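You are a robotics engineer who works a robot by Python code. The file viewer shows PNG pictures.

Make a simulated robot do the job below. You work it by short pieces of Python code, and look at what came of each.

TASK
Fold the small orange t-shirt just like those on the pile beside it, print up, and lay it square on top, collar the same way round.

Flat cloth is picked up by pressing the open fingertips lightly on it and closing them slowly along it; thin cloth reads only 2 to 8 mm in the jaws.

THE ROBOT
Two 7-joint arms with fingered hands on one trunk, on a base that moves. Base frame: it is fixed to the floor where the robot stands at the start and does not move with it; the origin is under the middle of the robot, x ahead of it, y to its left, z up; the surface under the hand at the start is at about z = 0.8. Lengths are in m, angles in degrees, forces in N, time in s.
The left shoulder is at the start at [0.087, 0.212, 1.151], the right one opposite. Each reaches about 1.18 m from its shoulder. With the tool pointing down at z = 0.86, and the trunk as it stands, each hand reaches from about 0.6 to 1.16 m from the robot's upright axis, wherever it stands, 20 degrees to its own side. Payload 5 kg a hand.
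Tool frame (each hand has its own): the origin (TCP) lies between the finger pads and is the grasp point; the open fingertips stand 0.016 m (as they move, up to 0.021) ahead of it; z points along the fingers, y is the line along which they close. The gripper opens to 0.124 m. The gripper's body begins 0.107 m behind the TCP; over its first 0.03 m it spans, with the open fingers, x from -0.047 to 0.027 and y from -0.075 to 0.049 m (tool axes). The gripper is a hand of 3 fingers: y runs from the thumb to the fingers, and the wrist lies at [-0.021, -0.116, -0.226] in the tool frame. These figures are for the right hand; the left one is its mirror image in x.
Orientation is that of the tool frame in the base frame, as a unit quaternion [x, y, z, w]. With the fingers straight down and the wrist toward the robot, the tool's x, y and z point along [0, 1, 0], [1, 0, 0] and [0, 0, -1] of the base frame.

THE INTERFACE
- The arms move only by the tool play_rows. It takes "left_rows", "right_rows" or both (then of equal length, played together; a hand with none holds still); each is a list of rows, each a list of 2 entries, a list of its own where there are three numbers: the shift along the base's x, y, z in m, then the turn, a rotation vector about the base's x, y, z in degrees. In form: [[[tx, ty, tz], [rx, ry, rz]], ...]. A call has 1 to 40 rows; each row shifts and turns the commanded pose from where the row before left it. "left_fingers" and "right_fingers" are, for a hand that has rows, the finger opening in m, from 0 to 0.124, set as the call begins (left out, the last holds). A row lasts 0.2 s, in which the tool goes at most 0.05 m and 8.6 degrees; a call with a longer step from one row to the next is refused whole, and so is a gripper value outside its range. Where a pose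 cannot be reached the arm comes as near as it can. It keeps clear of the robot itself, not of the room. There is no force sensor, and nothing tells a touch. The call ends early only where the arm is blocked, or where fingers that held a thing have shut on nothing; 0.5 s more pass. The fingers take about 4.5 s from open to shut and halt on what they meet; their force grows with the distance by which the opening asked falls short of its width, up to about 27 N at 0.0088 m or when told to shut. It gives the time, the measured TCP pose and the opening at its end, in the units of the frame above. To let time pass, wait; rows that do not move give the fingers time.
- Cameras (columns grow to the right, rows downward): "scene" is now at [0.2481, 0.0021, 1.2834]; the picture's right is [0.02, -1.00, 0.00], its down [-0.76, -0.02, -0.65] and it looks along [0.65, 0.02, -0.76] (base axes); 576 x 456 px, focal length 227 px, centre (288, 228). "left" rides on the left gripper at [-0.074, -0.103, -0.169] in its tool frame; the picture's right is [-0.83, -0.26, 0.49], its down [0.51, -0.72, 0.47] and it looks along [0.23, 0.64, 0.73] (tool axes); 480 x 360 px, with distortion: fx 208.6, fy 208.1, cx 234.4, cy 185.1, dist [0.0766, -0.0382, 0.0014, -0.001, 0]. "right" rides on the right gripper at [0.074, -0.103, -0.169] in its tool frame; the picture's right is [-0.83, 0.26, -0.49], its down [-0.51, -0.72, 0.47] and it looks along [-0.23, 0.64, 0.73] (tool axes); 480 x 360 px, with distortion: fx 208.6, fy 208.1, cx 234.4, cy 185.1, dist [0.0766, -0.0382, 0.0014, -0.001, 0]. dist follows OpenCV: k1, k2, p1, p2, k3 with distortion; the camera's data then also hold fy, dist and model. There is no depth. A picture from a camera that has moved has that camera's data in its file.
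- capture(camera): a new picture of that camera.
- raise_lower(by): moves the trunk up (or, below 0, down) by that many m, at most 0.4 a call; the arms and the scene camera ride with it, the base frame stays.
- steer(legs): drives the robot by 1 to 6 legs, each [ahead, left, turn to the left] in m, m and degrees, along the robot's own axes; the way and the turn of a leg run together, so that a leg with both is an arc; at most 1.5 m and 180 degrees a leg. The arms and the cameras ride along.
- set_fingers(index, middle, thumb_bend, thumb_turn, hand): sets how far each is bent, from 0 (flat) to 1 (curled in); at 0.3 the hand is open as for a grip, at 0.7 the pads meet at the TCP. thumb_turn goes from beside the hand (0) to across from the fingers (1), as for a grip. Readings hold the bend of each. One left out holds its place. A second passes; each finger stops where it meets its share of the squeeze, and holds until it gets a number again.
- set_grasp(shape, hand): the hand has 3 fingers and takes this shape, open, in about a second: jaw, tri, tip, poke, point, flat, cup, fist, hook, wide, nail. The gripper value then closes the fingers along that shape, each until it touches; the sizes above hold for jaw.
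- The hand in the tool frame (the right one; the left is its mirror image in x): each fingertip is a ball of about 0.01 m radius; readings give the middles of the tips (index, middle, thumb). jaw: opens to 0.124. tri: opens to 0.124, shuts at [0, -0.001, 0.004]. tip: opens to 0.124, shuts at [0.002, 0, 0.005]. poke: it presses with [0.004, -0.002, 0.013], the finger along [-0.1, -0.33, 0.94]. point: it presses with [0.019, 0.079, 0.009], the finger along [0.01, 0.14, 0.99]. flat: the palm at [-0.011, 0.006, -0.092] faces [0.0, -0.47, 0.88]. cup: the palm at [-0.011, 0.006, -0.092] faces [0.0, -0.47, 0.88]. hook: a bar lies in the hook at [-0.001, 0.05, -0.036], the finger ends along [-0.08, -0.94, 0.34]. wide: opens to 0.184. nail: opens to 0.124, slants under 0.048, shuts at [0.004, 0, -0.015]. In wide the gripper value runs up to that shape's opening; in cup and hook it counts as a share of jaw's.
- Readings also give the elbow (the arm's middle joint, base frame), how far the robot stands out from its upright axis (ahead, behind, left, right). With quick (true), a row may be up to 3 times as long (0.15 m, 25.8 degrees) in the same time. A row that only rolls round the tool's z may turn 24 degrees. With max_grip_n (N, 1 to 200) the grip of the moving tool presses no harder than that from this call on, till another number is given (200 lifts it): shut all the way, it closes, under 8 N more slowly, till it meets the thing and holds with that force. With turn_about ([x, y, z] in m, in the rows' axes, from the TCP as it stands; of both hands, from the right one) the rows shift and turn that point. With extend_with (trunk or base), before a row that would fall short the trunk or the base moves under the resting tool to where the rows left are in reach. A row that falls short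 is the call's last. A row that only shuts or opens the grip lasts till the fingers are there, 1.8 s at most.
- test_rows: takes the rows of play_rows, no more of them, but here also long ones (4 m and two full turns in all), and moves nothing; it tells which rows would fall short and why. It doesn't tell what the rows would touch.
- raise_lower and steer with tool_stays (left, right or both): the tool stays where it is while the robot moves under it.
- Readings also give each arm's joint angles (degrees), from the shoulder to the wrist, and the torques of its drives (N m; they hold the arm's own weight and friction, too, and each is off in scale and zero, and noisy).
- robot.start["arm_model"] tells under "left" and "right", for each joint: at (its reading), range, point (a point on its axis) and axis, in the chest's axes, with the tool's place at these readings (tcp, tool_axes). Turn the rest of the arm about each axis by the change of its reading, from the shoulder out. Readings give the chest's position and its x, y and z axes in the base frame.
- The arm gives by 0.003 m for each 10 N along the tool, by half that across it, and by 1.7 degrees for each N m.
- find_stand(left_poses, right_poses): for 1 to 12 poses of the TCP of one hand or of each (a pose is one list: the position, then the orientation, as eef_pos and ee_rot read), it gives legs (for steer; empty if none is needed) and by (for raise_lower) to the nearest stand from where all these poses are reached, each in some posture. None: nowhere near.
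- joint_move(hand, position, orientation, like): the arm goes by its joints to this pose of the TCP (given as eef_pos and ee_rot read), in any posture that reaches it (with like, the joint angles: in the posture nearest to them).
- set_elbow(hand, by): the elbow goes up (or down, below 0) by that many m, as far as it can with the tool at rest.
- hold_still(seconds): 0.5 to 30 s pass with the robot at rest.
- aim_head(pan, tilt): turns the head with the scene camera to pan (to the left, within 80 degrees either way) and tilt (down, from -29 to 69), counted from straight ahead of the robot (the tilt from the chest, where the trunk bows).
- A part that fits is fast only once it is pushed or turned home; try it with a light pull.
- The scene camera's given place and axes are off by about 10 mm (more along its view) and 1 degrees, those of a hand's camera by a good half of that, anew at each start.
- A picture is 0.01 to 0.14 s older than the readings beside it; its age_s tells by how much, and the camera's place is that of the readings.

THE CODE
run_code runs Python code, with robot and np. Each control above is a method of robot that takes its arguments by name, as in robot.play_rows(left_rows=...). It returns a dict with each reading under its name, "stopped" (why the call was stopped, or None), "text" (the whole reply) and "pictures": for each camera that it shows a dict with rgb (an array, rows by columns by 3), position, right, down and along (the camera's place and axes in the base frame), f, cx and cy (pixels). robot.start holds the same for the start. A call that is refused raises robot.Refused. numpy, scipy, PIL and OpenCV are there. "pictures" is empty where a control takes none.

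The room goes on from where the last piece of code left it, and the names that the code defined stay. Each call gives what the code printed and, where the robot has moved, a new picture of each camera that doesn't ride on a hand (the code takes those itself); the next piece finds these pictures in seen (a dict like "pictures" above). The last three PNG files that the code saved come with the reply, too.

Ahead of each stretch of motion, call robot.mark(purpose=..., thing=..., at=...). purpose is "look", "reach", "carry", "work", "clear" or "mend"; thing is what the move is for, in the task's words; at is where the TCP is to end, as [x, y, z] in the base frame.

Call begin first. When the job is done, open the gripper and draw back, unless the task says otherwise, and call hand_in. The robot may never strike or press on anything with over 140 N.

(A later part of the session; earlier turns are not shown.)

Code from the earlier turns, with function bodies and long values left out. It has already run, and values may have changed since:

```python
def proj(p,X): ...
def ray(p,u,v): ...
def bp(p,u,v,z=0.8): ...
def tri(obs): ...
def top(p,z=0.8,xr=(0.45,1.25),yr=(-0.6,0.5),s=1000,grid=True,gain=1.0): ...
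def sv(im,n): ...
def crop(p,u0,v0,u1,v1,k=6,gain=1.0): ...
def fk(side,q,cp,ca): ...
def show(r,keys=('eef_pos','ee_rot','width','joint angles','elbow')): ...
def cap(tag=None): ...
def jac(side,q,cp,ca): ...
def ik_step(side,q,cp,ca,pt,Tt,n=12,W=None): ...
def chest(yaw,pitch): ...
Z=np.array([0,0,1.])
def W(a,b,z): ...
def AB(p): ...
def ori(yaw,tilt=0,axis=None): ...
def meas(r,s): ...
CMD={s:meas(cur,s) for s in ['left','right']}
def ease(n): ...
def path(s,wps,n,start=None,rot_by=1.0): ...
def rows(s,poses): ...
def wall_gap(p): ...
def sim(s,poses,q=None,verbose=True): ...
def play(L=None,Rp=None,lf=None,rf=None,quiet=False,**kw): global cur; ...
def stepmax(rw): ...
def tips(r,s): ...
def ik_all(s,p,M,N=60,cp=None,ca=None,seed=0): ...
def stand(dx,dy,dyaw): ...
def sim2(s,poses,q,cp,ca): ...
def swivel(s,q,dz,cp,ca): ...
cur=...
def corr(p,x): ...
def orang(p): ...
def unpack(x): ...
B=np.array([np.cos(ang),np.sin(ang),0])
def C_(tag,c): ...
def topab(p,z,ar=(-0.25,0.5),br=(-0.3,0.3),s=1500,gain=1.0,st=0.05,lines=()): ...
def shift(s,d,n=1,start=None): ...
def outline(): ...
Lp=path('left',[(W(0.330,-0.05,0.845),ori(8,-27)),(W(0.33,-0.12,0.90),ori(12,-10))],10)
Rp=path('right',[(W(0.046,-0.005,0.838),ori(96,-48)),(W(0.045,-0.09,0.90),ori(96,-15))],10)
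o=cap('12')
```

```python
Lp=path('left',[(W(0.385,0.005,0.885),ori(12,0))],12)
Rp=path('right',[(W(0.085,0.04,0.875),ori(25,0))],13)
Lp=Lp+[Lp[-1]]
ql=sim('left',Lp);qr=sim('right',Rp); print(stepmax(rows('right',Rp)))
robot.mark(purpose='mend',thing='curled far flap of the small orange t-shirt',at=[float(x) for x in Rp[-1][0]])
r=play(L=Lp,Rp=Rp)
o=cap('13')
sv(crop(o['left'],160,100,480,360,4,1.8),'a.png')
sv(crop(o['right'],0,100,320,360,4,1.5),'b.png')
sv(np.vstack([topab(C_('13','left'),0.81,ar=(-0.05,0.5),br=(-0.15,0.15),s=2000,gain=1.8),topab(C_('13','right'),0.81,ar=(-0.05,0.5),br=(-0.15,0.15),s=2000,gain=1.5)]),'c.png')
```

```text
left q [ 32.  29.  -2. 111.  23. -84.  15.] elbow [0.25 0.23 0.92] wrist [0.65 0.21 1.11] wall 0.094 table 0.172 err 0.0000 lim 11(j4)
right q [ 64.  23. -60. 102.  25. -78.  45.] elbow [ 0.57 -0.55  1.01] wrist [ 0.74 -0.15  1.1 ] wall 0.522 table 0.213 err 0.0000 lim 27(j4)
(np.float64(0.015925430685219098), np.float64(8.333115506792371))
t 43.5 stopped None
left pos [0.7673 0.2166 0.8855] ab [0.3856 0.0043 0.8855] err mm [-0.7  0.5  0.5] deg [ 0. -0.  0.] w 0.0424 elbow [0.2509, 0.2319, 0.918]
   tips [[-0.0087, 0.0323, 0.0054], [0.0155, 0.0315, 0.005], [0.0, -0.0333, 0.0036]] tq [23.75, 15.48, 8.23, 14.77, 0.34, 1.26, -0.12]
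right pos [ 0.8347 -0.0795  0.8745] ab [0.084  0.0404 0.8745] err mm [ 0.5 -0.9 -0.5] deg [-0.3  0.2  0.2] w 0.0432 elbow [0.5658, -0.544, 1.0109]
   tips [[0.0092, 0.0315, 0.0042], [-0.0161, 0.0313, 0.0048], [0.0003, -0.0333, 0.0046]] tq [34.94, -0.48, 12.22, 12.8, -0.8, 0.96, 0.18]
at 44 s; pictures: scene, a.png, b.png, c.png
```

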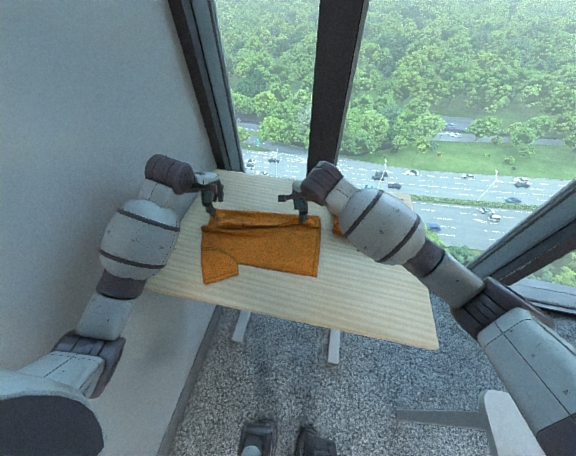

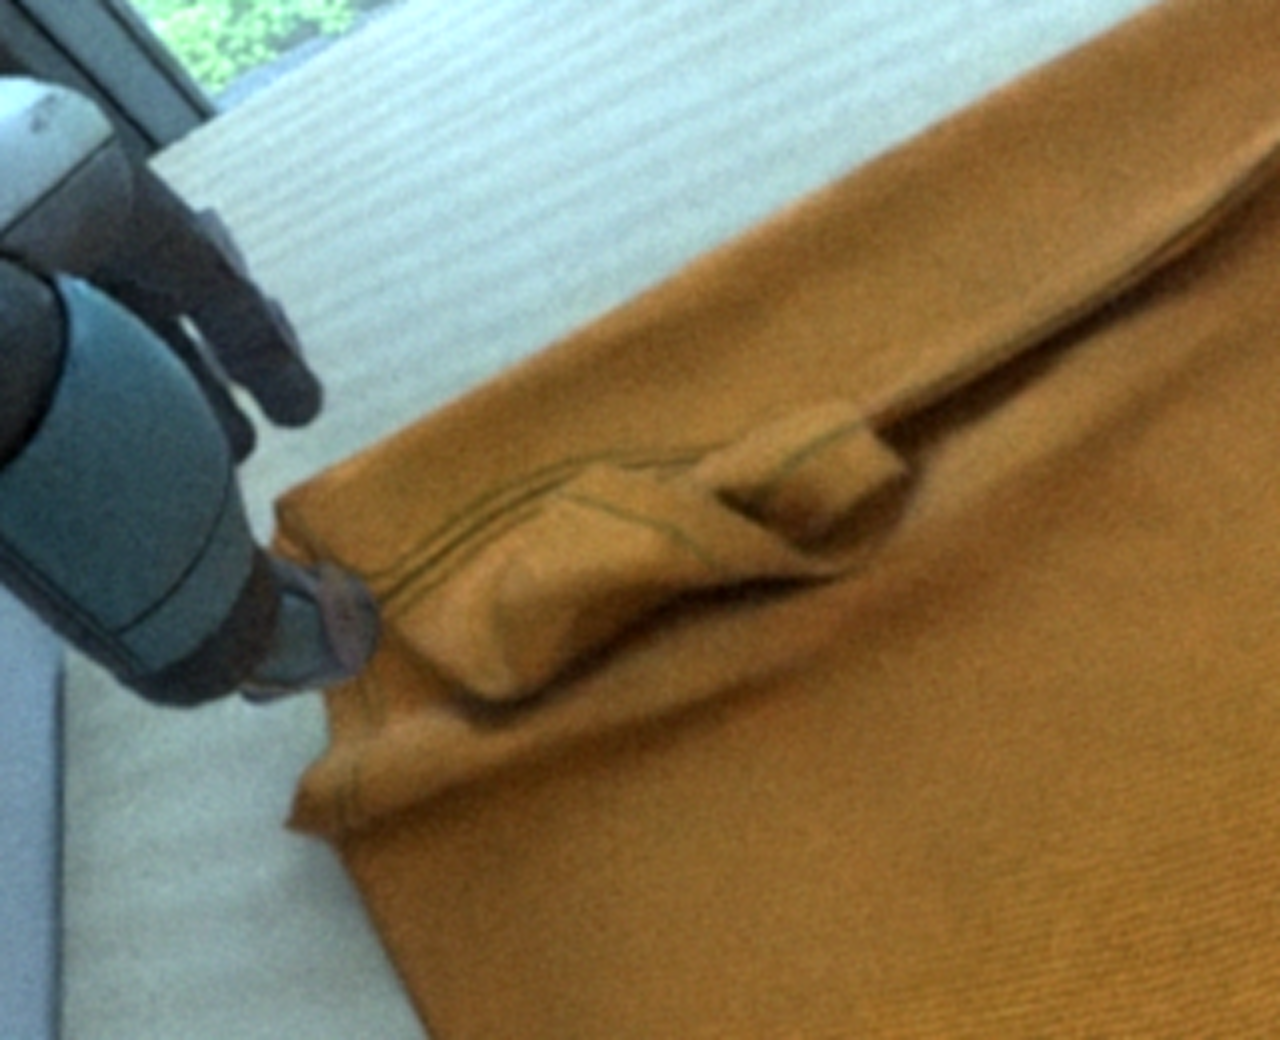

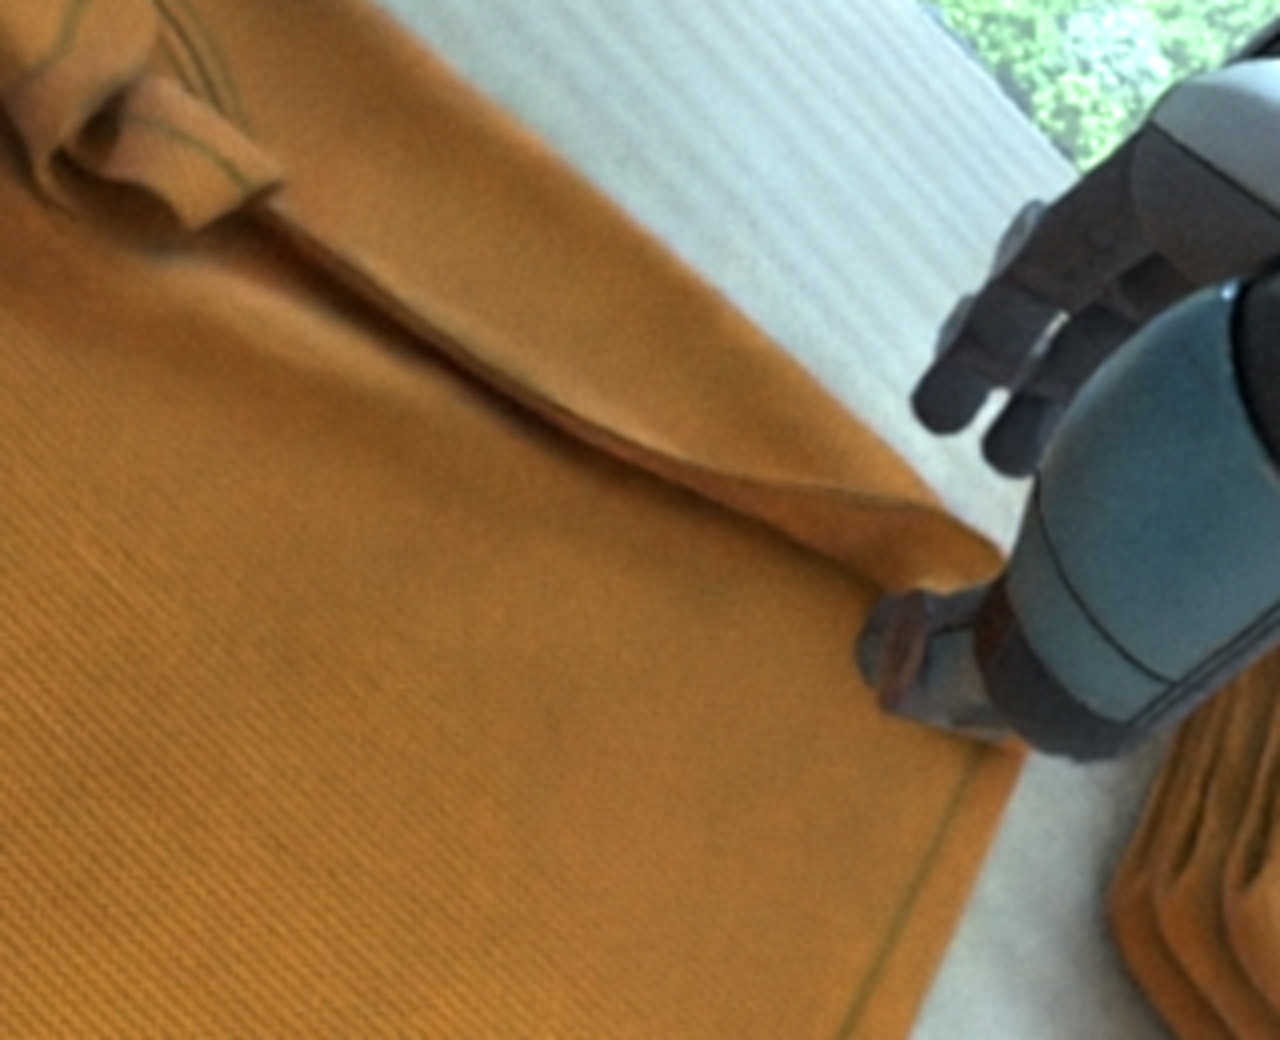

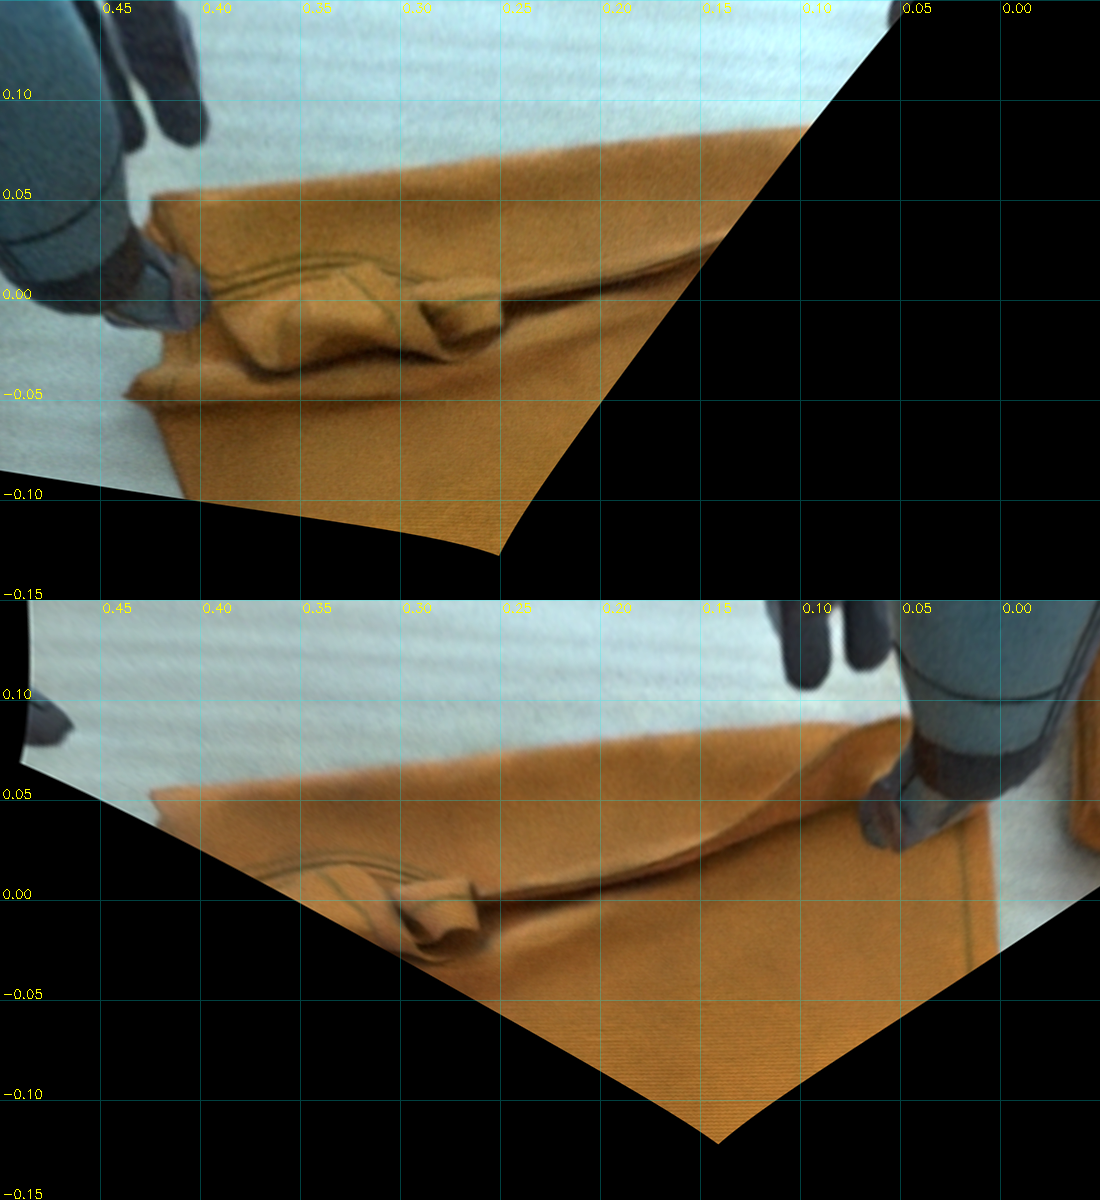

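```python
print(cur['stands out'])
def chain(s,q,cp,ca,start,segs,n=7):
    out=[]
    for wps in segs:
        p=path(s,wps,n,start=start); q,t=sim2(s,p,q,cp,ca); start=p[-1]; out.append(t.replace('wall','w').replace('tab','t').replace('err','e'))
    return q,out
def moved_q(s,dx,dy,dyaw):
    q=np.array(cur[s+'_joint angles']); p,M=meas(cur,s)
    for t in np.linspace(0,1,6)[1:]:
        cp,ca,f,Rz=stand(dx*t,dy*t,dyaw*t); q=ik_step(s,q,cp,ca,p,M,n=4)[0]
    return q,cp,ca
for dx,dy,dyaw in [(-0.08,-0.07,0),(-0.08,-0.08,8),(-0.1,-0.1,10),(-0.12,-0.05,10)]:
  for dz in [0,-0.025]:
    q,cp,ca=moved_q('left',dx,dy,dyaw)
    if dz: q=swivel('left',q,dz,cp,ca)
    q,out=chain('left',q,cp,ca,CMD['left'],[[(W(0.37,-0.02,0.82),ori(6))],[(W(0.32,-0.25,0.817),ori(0))],[(W(0.33,-0.11,0.92),ori(0,18)),(W(0.33,0.04,0.835),ori(0,35))]])
    print(dx,dy,dyaw,dz,'L',' | '.join(out))
  q,cp,ca=moved_q('right',dx,dy,dyaw)
  q,out=chain('right',q,cp,ca,CMD['right'],[[(W(0.1,0.03,0.82),ori(25))],[(W(0.02,-0.14,0.817),ori(51))],[(W(0.02,-0.08,0.87),ori(51,18)),(W(0.02,-0.02,0.835),ori(20,45))]])
  print('      R',' | '.join(out))
```

```text
[0.79, 0.26, 0.53, 0.45]
-0.08 -0.07 0 0 L w 0.148 t 0.180 e 0.000 lim 37(j6) | w 0.124 t 0.178 e 0.000 lim 19(j4) | w 0.095 t 0.234 e 0.000 lim 14(j6)
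-0.08 -0.07 0 -0.025 L w 0.155 t 0.164 e 0.000 lim 33(j6) | w 0.159 t 0.162 e 0.000 lim 19(j4) | w 0.168 t 0.211 e 0.000 lim 8(j6)
      R w 0.507 t 0.214 e 0.000 lim 34(j2) | w 0.514 t 0.201 e 0.000 lim 35(j4) | w 0.577 t 0.216 e 0.000 lim 24(j6)
-0.08 -0.08 8 0 L w 0.155 t 0.183 e 0.000 lim 38(j6) | w 0.141 t 0.180 e 0.000 lim 23(j4) | w 0.122 t 0.242 e 0.000 lim 14(j6)
-0.08 -0.08 8 -0.025 L w 0.155 t 0.167 e 0.000 lim 34(j6) | w 0.159 t 0.164 e 0.000 lim 23(j4) | w 0.184 t 0.218 e 0.000 lim 8(j6)
      R w 0.507 t 0.212 e 0.000 lim 41(j6) | w 0.514 t 0.205 e 0.000 lim 32(j4) | w 0.577 t 0.225 e 0.000 lim 24(j6)
-0.1 -0.1 10 0 L w 0.155 t 0.190 e 0.000 lim 40(j6) | w 0.158 t 0.187 e 0.000 lim 27(j4) | w 0.141 t 0.246 e 0.000 lim 15(j6)
-0.1 -0.1 10 -0.025 L w 0.155 t 0.175 e 0.000 lim 33(j2) | w 0.159 t 0.162 e 0.000 lim 27(j4) | w 0.184 t 0.224 e 0.000 lim 9(j6)
      R w 0.507 t 0.219 e 0.000 lim 42(j2) | w 0.514 t 0.210 e 0.000 lim 35(j4) | w 0.577 t 0.227 e 0.000 lim 25(j6)
-0.12 -0.05 10 0 L w 0.155 t 0.187 e 0.000 lim 39(j6) | w 0.127 t 0.184 e 0.000 lim 26(j4) | w 0.117 t 0.244 e 0.000 lim 14(j6)
-0.12 -0.05 10 -0.025 L w 0.155 t 0.172 e 0.000 lim 27(j2) | w 0.159 t 0.159 e 0.000 lim 26(j4) | w 0.184 t 0.220 e 0.000 lim 8(j6)
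      R w 0.507 t 0.222 e 0.000 lim 44(j6) | w 0.514 t 0.218 e 0.000 lim 34(j4) | w 0.577 t 0.242 e 0.000 lim 25(j6)
at 44 s; pictures: none, as the robot has not moved
```

```python
robot.mark(purpose='reach',thing='stand for the near side of the small orange t-shirt',at=[float(x) for x in CMD['left'][0]])
r=robot.steer(legs=[[-0.105,-0.059,9]],tool_stays='both'); cur=r; show(r)
r=robot.set_elbow(hand='left',by=-0.018); cur=r; show(r)
for s in ['left','right']: print(AB(meas(cur,s)[0])); CMD[s]=meas(cur,s)
o=cap('14')
sv(np.vstack([topab(C_('14','left'),0.81,ar=(-0.05,0.5),br=(-0.15,0.15),s=2000,gain=1.8),topab(C_('14','right'),0.81,ar=(-0.05,0.5),br=(-0.15,0.15),s=2000,gain=1.5)]),'c.png')
sv(topab(C_('14','scene'),0.803,lines=outline()),'b.png')
```

```text
t 46.7 stopped None
left [[0.7677, 0.2161, 0.8846], [0.63, 0.777, 0.002, -0.002], 0.0424, [51.6, 22.5, -12.6, 86.1, 24.2, -76.9, 5.4], [0.2369, 0.1509, 0.9618]]
right [[0.8349, -0.0798, 0.8739], [0.537, 0.843, -0.003, 0.0], 0.0432, [68.6, 21.8, -56.3, 87.0, 26.7, -73.6, 43.0], [0.5419, -0.539, 1.0379]]
base [0.0424, -0.3155, 17.0] chest [0.0744, -0.303, 1.3242] [0.9046, 0.2761, -0.3247] out [0.92, 0.26, 0.47, 0.45] trunk [-0.504, 0.06]
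t 47.7 stopped None
left [[0.7669, 0.2163, 0.8855], [0.63, 0.777, 0.002, -0.001], 0.0424, [50.8, 17.8, -6.8, 86.2, 20.2, -78.9, 0.6], [0.248, 0.1201, 0.9479]]
right [[0.8343, -0.0802, 0.8746], [0.537, 0.843, -0.003, 0.0], 0.0432, [68.6, 21.9, -56.2, 87.1, 26.7, -73.7, 43.0], [0.5419, -0.539, 1.0379]]
base [0.0422, -0.3156, 17.0] chest [0.0737, -0.3031, 1.3238] [0.9045, 0.2761, -0.3252] out [0.92, 0.26, 0.43, 0.45] trunk [-0.504, 0.06]
[0.3853 0.0039 0.8855]
[0.0834 0.0399 0.8746]
at 48 s; pictures: scene, c.png, b.png
```

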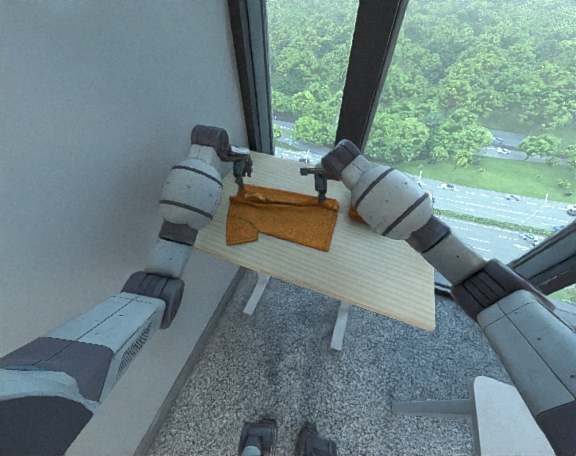

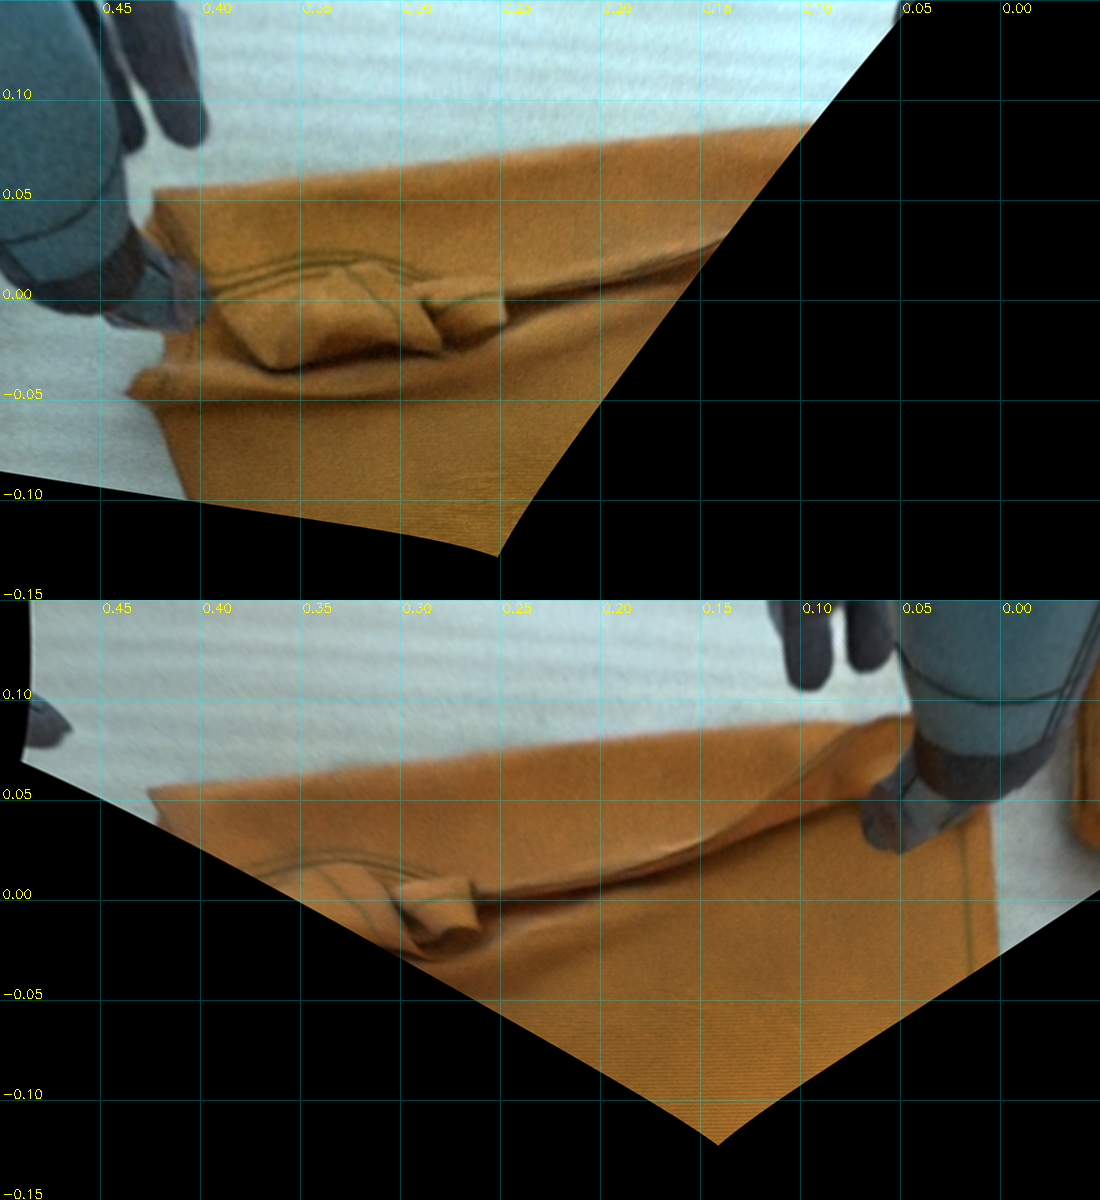

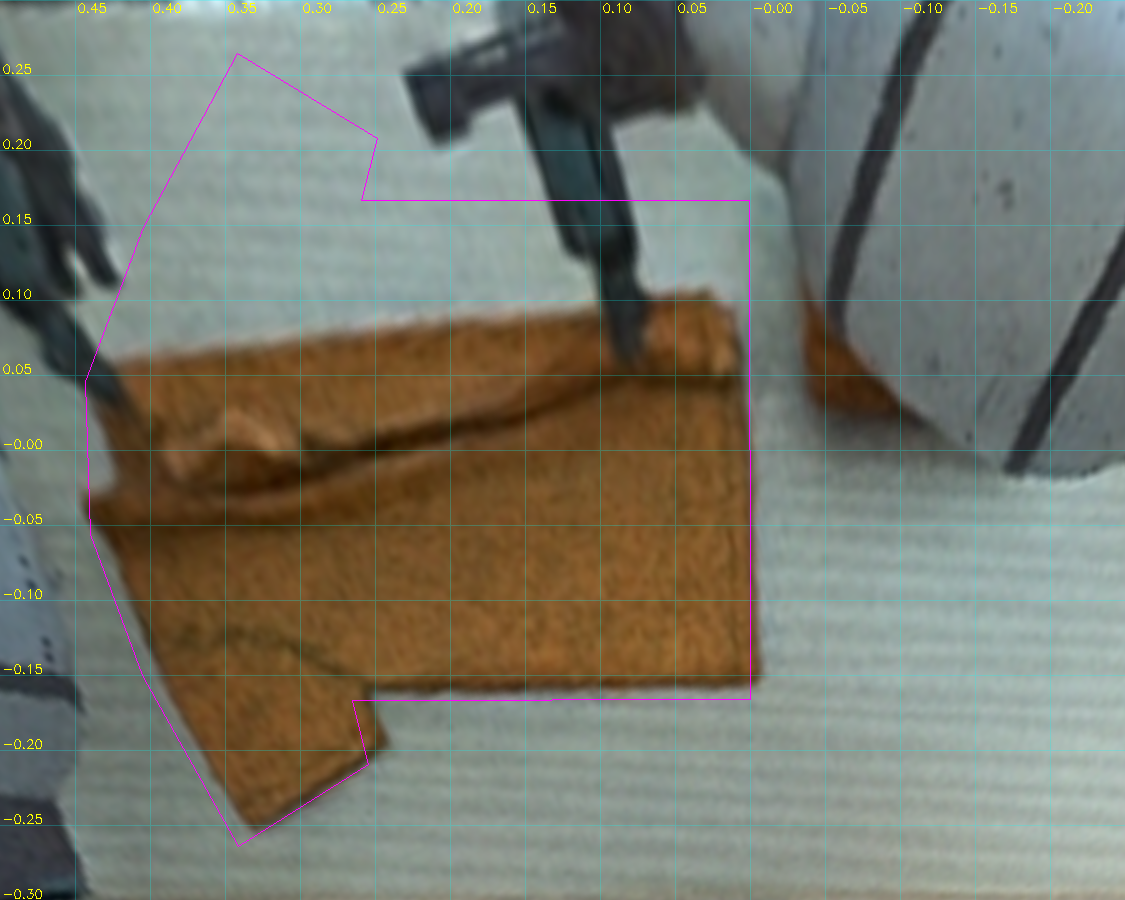

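```python
gl=W(0.374,-0.014,0.8175)
Lp=path('left',[(W(0.376,-0.012,0.85),ori(6,-2)),(gl,ori(6,-2))],10)
Mr=ori(25); fr=W(0.145,0.068,0.828); gr=fr-Mr@np.array([-0.004,0.0315,0])
Rp=path('right',[(gr+0.025*Z,Mr),(gr,Mr)],10)
robot.mark(purpose='mend',thing='ridge in the small orange t-shirt',at=[float(x) for x in gl])
r=play(L=Lp,Rp=Rp,lf=0.088)
print([AB(t) for t in tips(r,'left')],[AB(t) for t in tips(r,'right')])
o=cap('15')
sv(crop(o['left'],160,100,480,360,4,1.8),'a.png')
sv(crop(o['right'],0,100,320,360,4,1.5),'b.png')
```

```text
t 50.1 stopped None
left pos [0.7503 0.2028 0.8186] ab [ 0.3736 -0.014   0.8186] err mm [ 0.  -0.4  1.1] deg [-0.   0.3  0.3] w 0.088 elbow [0.21, 0.1121, 0.9239]
   tips [[-0.0074, 0.0512, 0.0049], [0.0165, 0.052, 0.0055], [-0.0002, -0.0532, 0.0041]] tq [31.77, 8.23, 3.13, 14.37, 0.82, 1.0, -0.11]
right pos [ 0.8252 -0.0259  0.8276] ab [0.1383 0.0366 0.8276] err mm [-0.3 -0.2 -0.4] deg [-0.3  0.2  0.1] w 0.0432 elbow [0.533, -0.489, 1.0239]
   tips [[0.0092, 0.0315, 0.0042], [-0.0161, 0.0313, 0.0048], [0.0003, -0.0333, 0.0046]] tq [38.85, -2.31, 11.49, 13.28, -0.82, 1.04, 0.17]
[array([0.3665, 0.0373, 0.8152]), array([0.3904, 0.038 , 0.8146]), array([ 0.3731, -0.0671,  0.8129])] [array([0.1573, 0.0633, 0.8232]), array([0.1333, 0.0714, 0.8227]), array([0.1277, 0.005 , 0.8232])]
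at 50 s; pictures: scene, a.png, b.png
```

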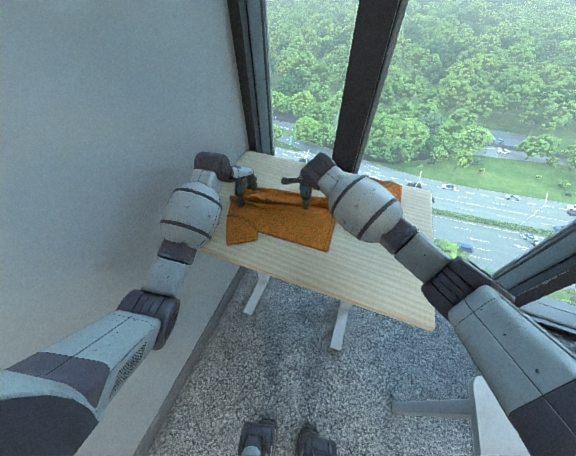

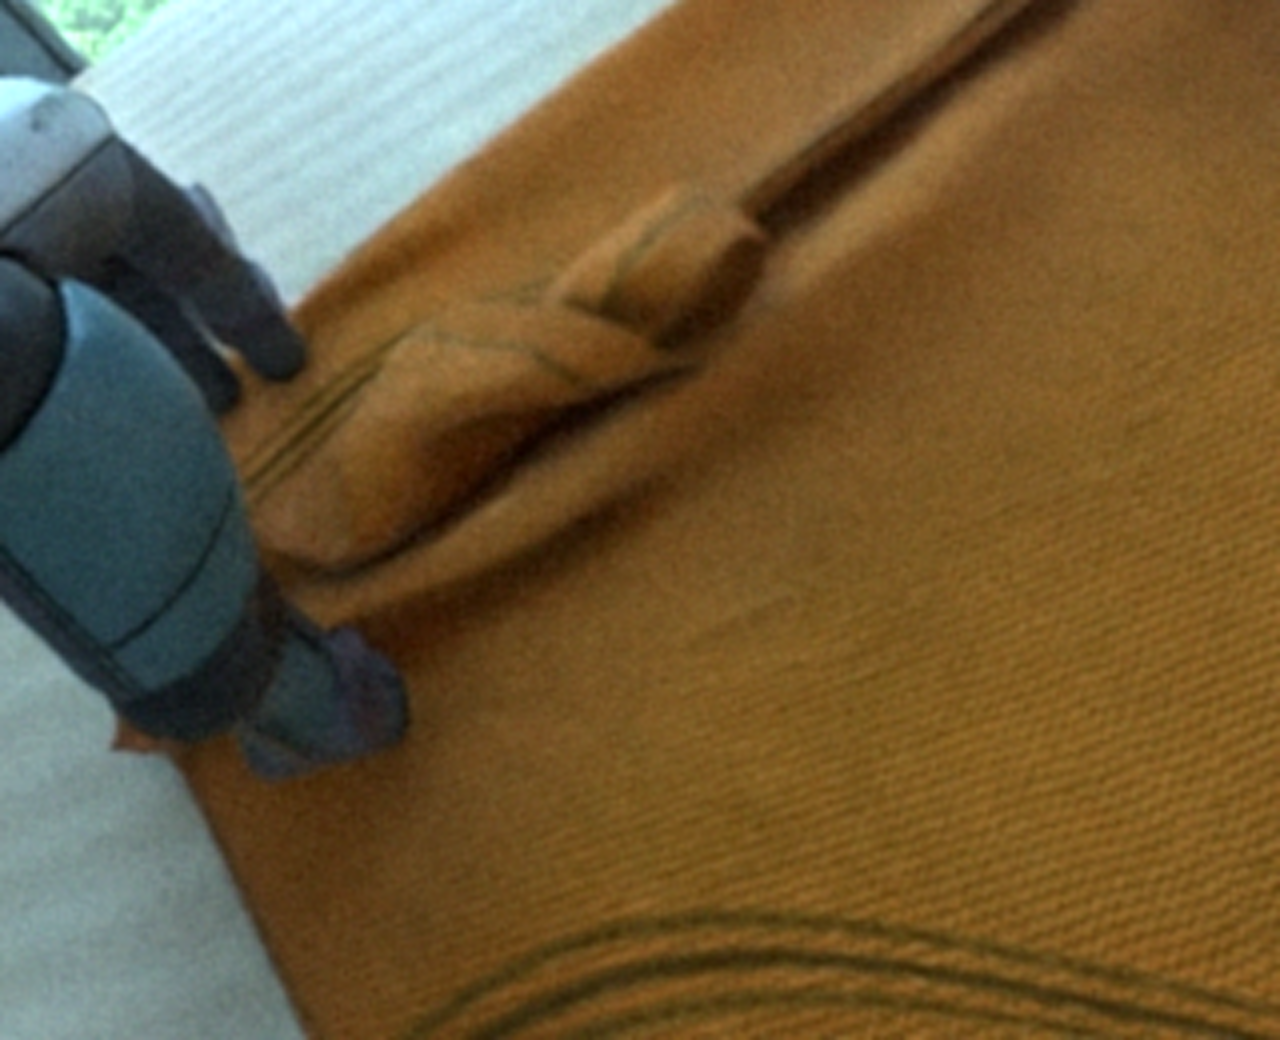

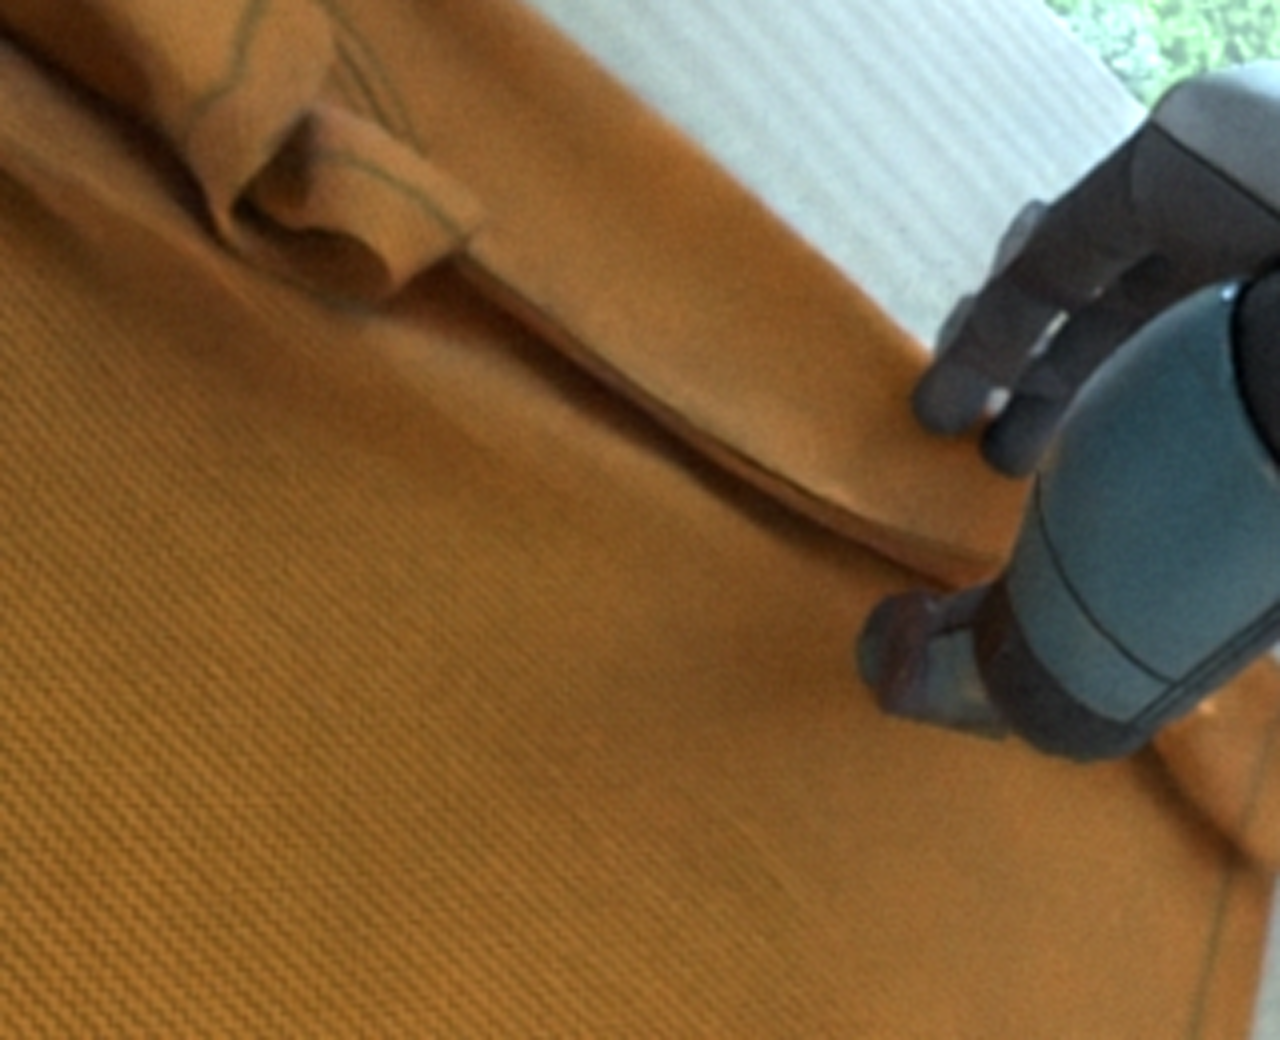

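```python
r=play(L=shift('left',[0,0,-0.002]),quiet=True)
L=shift('left',-0.0145*B-0.0005*Z,5)
r=play(L=L+[L[-1]],lf=0.117)
o=cap('16')
sv(crop(o['left'],160,100,480,360,4,1.8),'a.png')
off=Mr@np.array([-0.004,0.0315,0])
Rp=path('right',[(W(0.105,0.068,0.828)-off,Mr),(W(0.07,0.042,0.828)-off,Mr)],8)
robot.mark(purpose='mend',thing='doubled-back hem edge of the small orange t-shirt',at=[float(x) for x in Rp[-1][0]])
r=play(Rp=Rp)
o=cap('17')
sv(crop(o['right'],60,100,380,360,4,1.5),'b.png')
sv(topab(C_('17','scene'),0.803,lines=outline()),'c.png')
```

```text
t 52.7 stopped None
left pos [0.736  0.201  0.8163] ab [ 0.3733 -0.0284  0.8163] err mm [ 0.1 -0.7  1.3] deg [ 0.1  0.1 -0.2] w 0.1107 elbow [0.196, 0.114, 0.9191]
   tips [[-0.0092, 0.0688, 0.0037], [0.0149, 0.0697, 0.0047], [-0.0001, -0.0715, 0.0016]] tq [31.45, 9.88, 6.26, 15.21, 0.84, 0.89, -0.34]
right pos [ 0.8256 -0.0261  0.828 ] ab [0.1381 0.0369 0.828 ] err mm [ 0.1 -0.4  0. ] deg [-0.3  0.   0. ] w 0.0432 elbow [0.533, -0.489, 1.0239]
   tips [[0.0092, 0.0315, 0.0042], [-0.0161, 0.0313, 0.0048], [0.0003, -0.0333, 0.0046]] tq [39.23, -2.63, 11.13, 12.58, -0.72, 1.06, 0.16]
t 55.2 stopped None
left pos [0.7357 0.2012 0.8171] ab [ 0.3735 -0.0287  0.8171] err mm [-0.2 -0.5  2.1] deg [ 0.1  0.3 -0.2] w 0.1107 elbow [0.196, 0.114, 0.9191]
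   tips [[-0.0096, 0.0685, 0.0046], [0.0151, 0.0681, 0.0046], [-0.0016, -0.0662, 0.0024]] tq [30.67, 8.48, 5.1, 14.17, 0.89, 0.97, -0.14]
right pos [ 0.8075 -0.103   0.8279] ab [0.0635 0.0109 0.8279] err mm [-0.  -0.  -0.1] deg [-0.3  0.   0.1] w 0.0432 elbow [0.5199, -0.5681, 1.015]
   tips [[0.0092, 0.0315, 0.0042], [-0.0161, 0.0313, 0.0048], [0.0003, -0.0333, 0.0046]] tq [36.67, 0.61, 12.13, 12.37, -0.66, 0.92, 0.11]
at 56 s; pictures: scene, a.png, b.png, c.png
```

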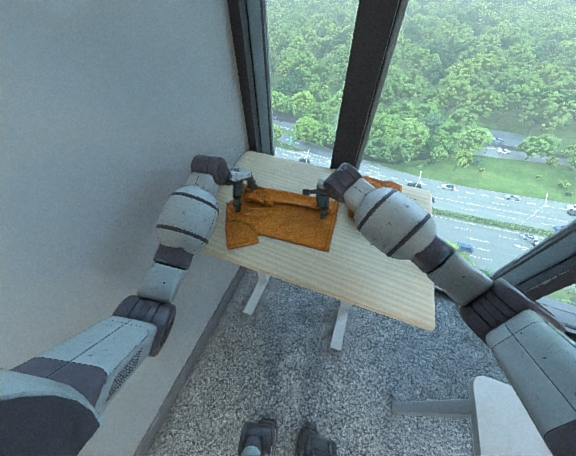

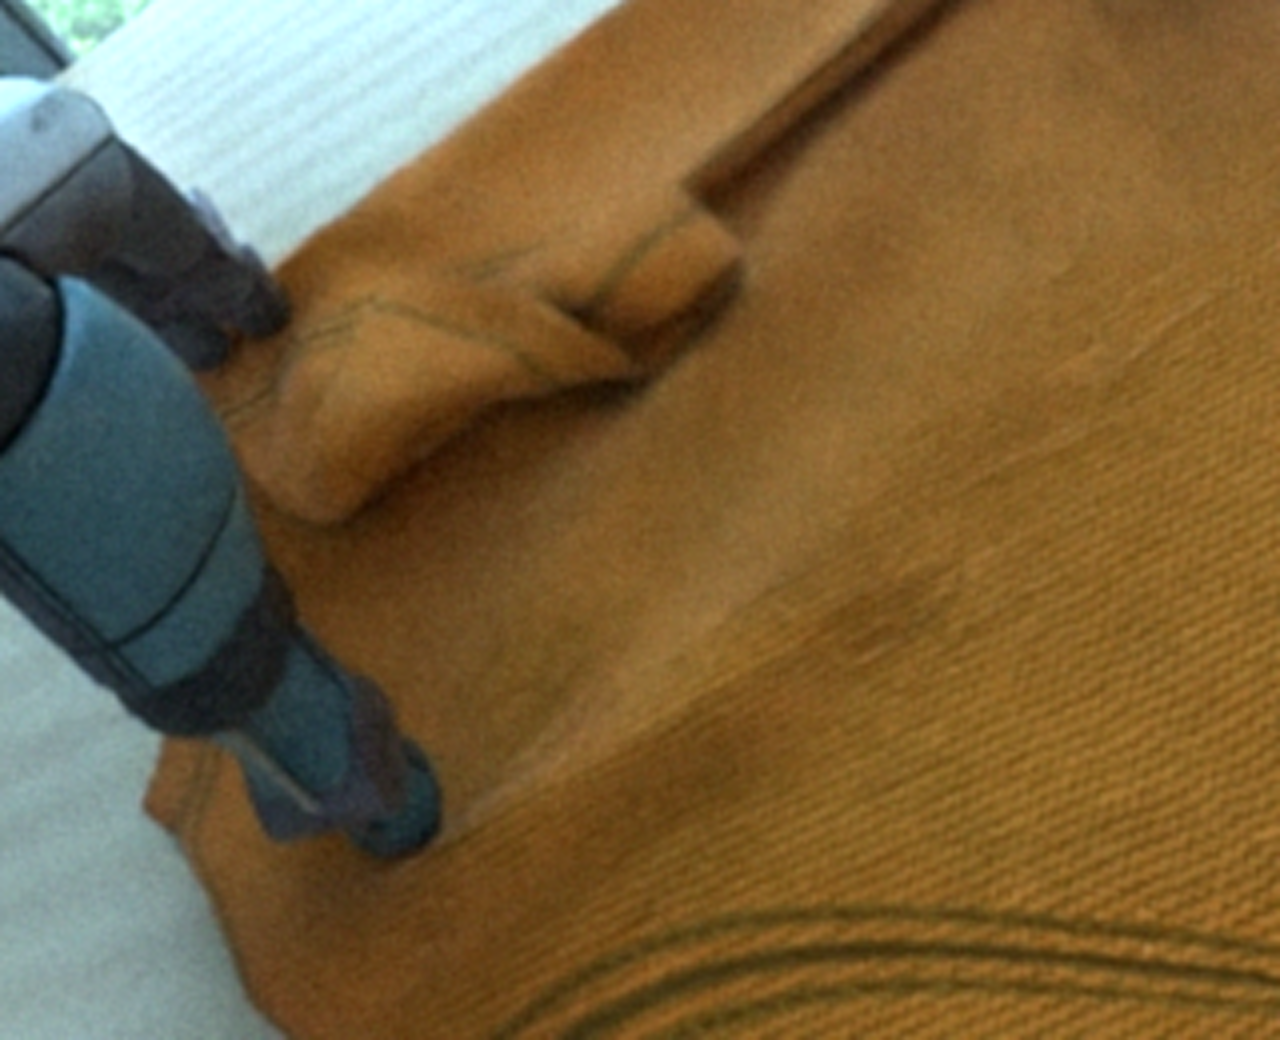

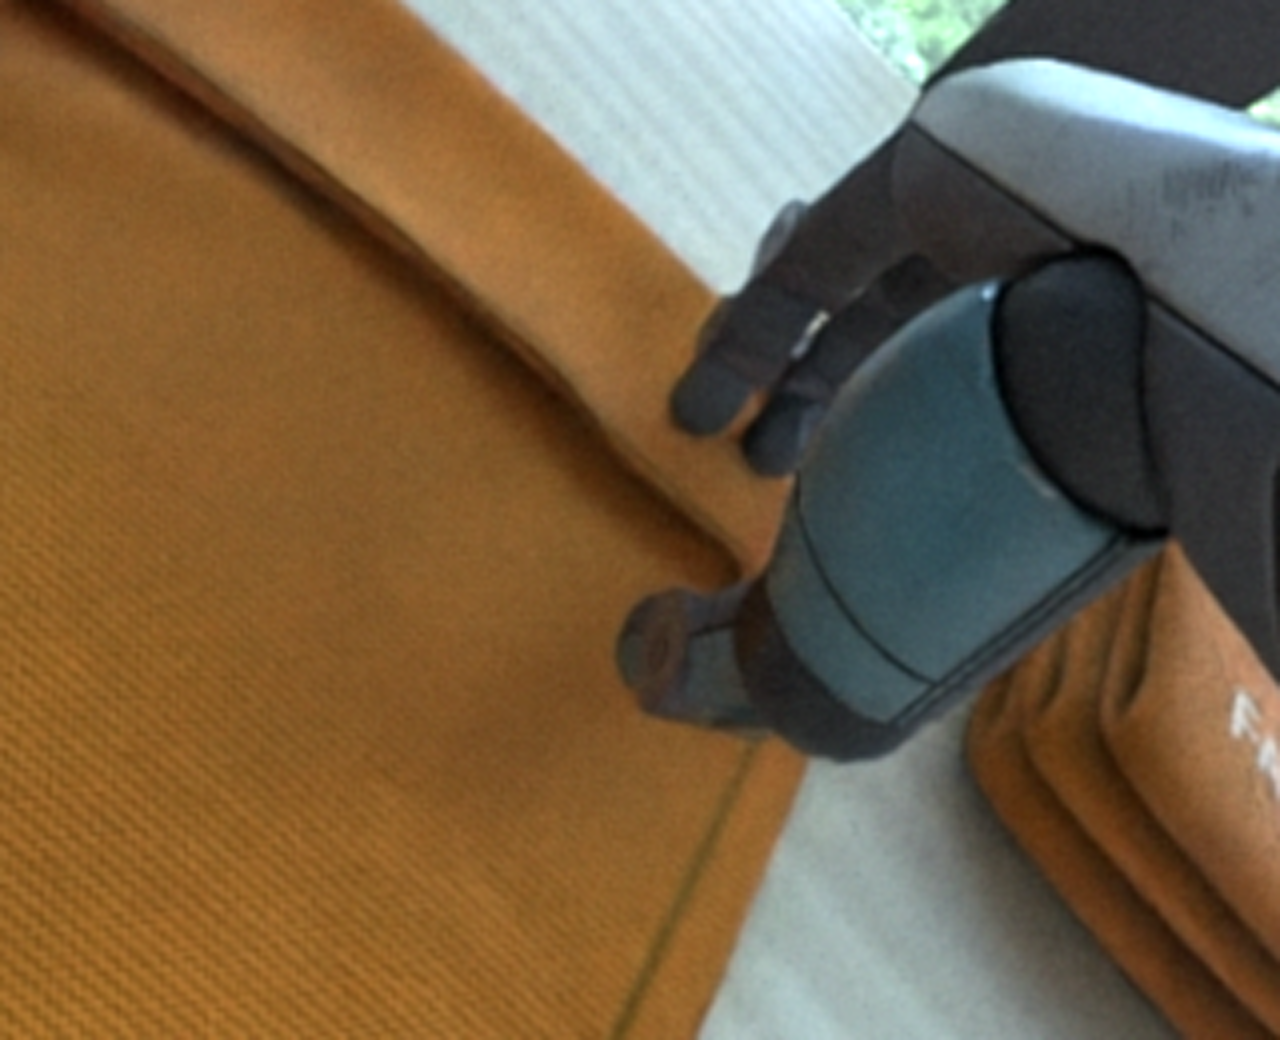

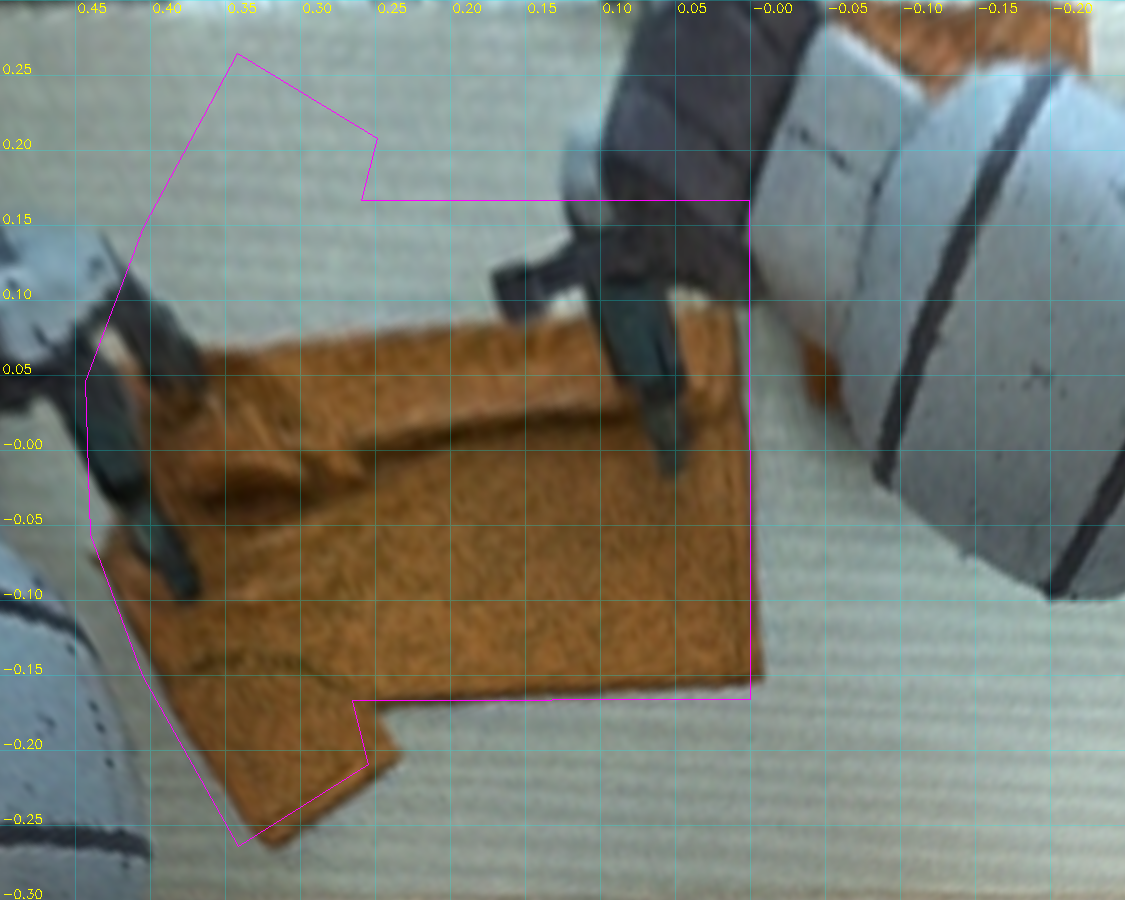

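```python
Rp=path('right',[(W(0.03,0.022,0.828)-off,Mr),(W(0.015,-0.01,0.85)-off,ori(30)),(W(0.03,-0.085,0.885),ori(45))],16)
Lp=path('left',[(W(0.372,-0.026,0.85),ori(6,-2)),(W(0.345,0.025,0.868),ori(6,0))],16)
robot.mark(purpose='mend',thing='folded-back sleeve tip of the small orange t-shirt',at=[float(x) for x in Lp[-1][0]])
r=play(L=Lp[:4],Rp=Rp[:4],quiet=True) if False else None
r=play(L=shift('left',[0,0,0.02],3),Rp=path('right',[(W(0.045,0.03,0.828)-off,Mr)],3),quiet=True)
Rp=path('right',[(W(0.022,0.012,0.832)-off,Mr),(W(0.03,-0.085,0.885),ori(45))],16)
Lp=path('left',[(W(0.365,-0.015,0.862),ori(6,-1)),(W(0.345,0.025,0.868),ori(6,0))],16)
r=play(L=Lp,Rp=Rp,lf=0.02,rf=0.027)
o=cap('18')
sv(crop(o['left'],160,100,480,360,4,1.8),'a.png')
sv(crop(o['right'],0,0,480,360,2,1.5),'b.png')
sv(np.vstack([topab(C_('18','left'),0.815,ar=(-0.05,0.5),br=(-0.15,0.15),s=2000,gain=1.8),topab(C_('18','scene'),0.81,ar=(-0.05,0.5),br=(-0.3,0.15),s=2000,gain=1.2)]),'c.png')
```

```text
t 60.3 stopped None
left pos [0.7919 0.1777 0.8674] ab [0.3443 0.0247 0.8674] err mm [-0.2 -0.7 -0.6] deg [ 0.  -0.2 -0.2] w 0.0186 elbow [0.2619, 0.1091, 0.951]
   tips [[-0.0074, 0.0195, 0.0054], [0.0153, 0.019, 0.0052], [-0.0006, -0.0218, 0.0039]] tq [37.87, 6.82, 6.69, 16.7, 0.86, 1.26, -0.25]
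right pos [ 0.7162 -0.1469  0.8848] ab [ 0.0294 -0.0845  0.8848] err mm [ 0.6 -0.6 -0.2] deg [ 0.2 -0.1  0.1] w 0.0289 elbow [0.5099, -0.6588, 1.039]
   tips [[0.0091, 0.0229, 0.005], [-0.0163, 0.0236, 0.0045], [-0.0003, -0.0236, 0.0026]] tq [31.23, 4.02, 13.3, 11.94, -0.51, 1.12, 0.18]
at 60 s; pictures: scene, a.png, b.png, c.png
```

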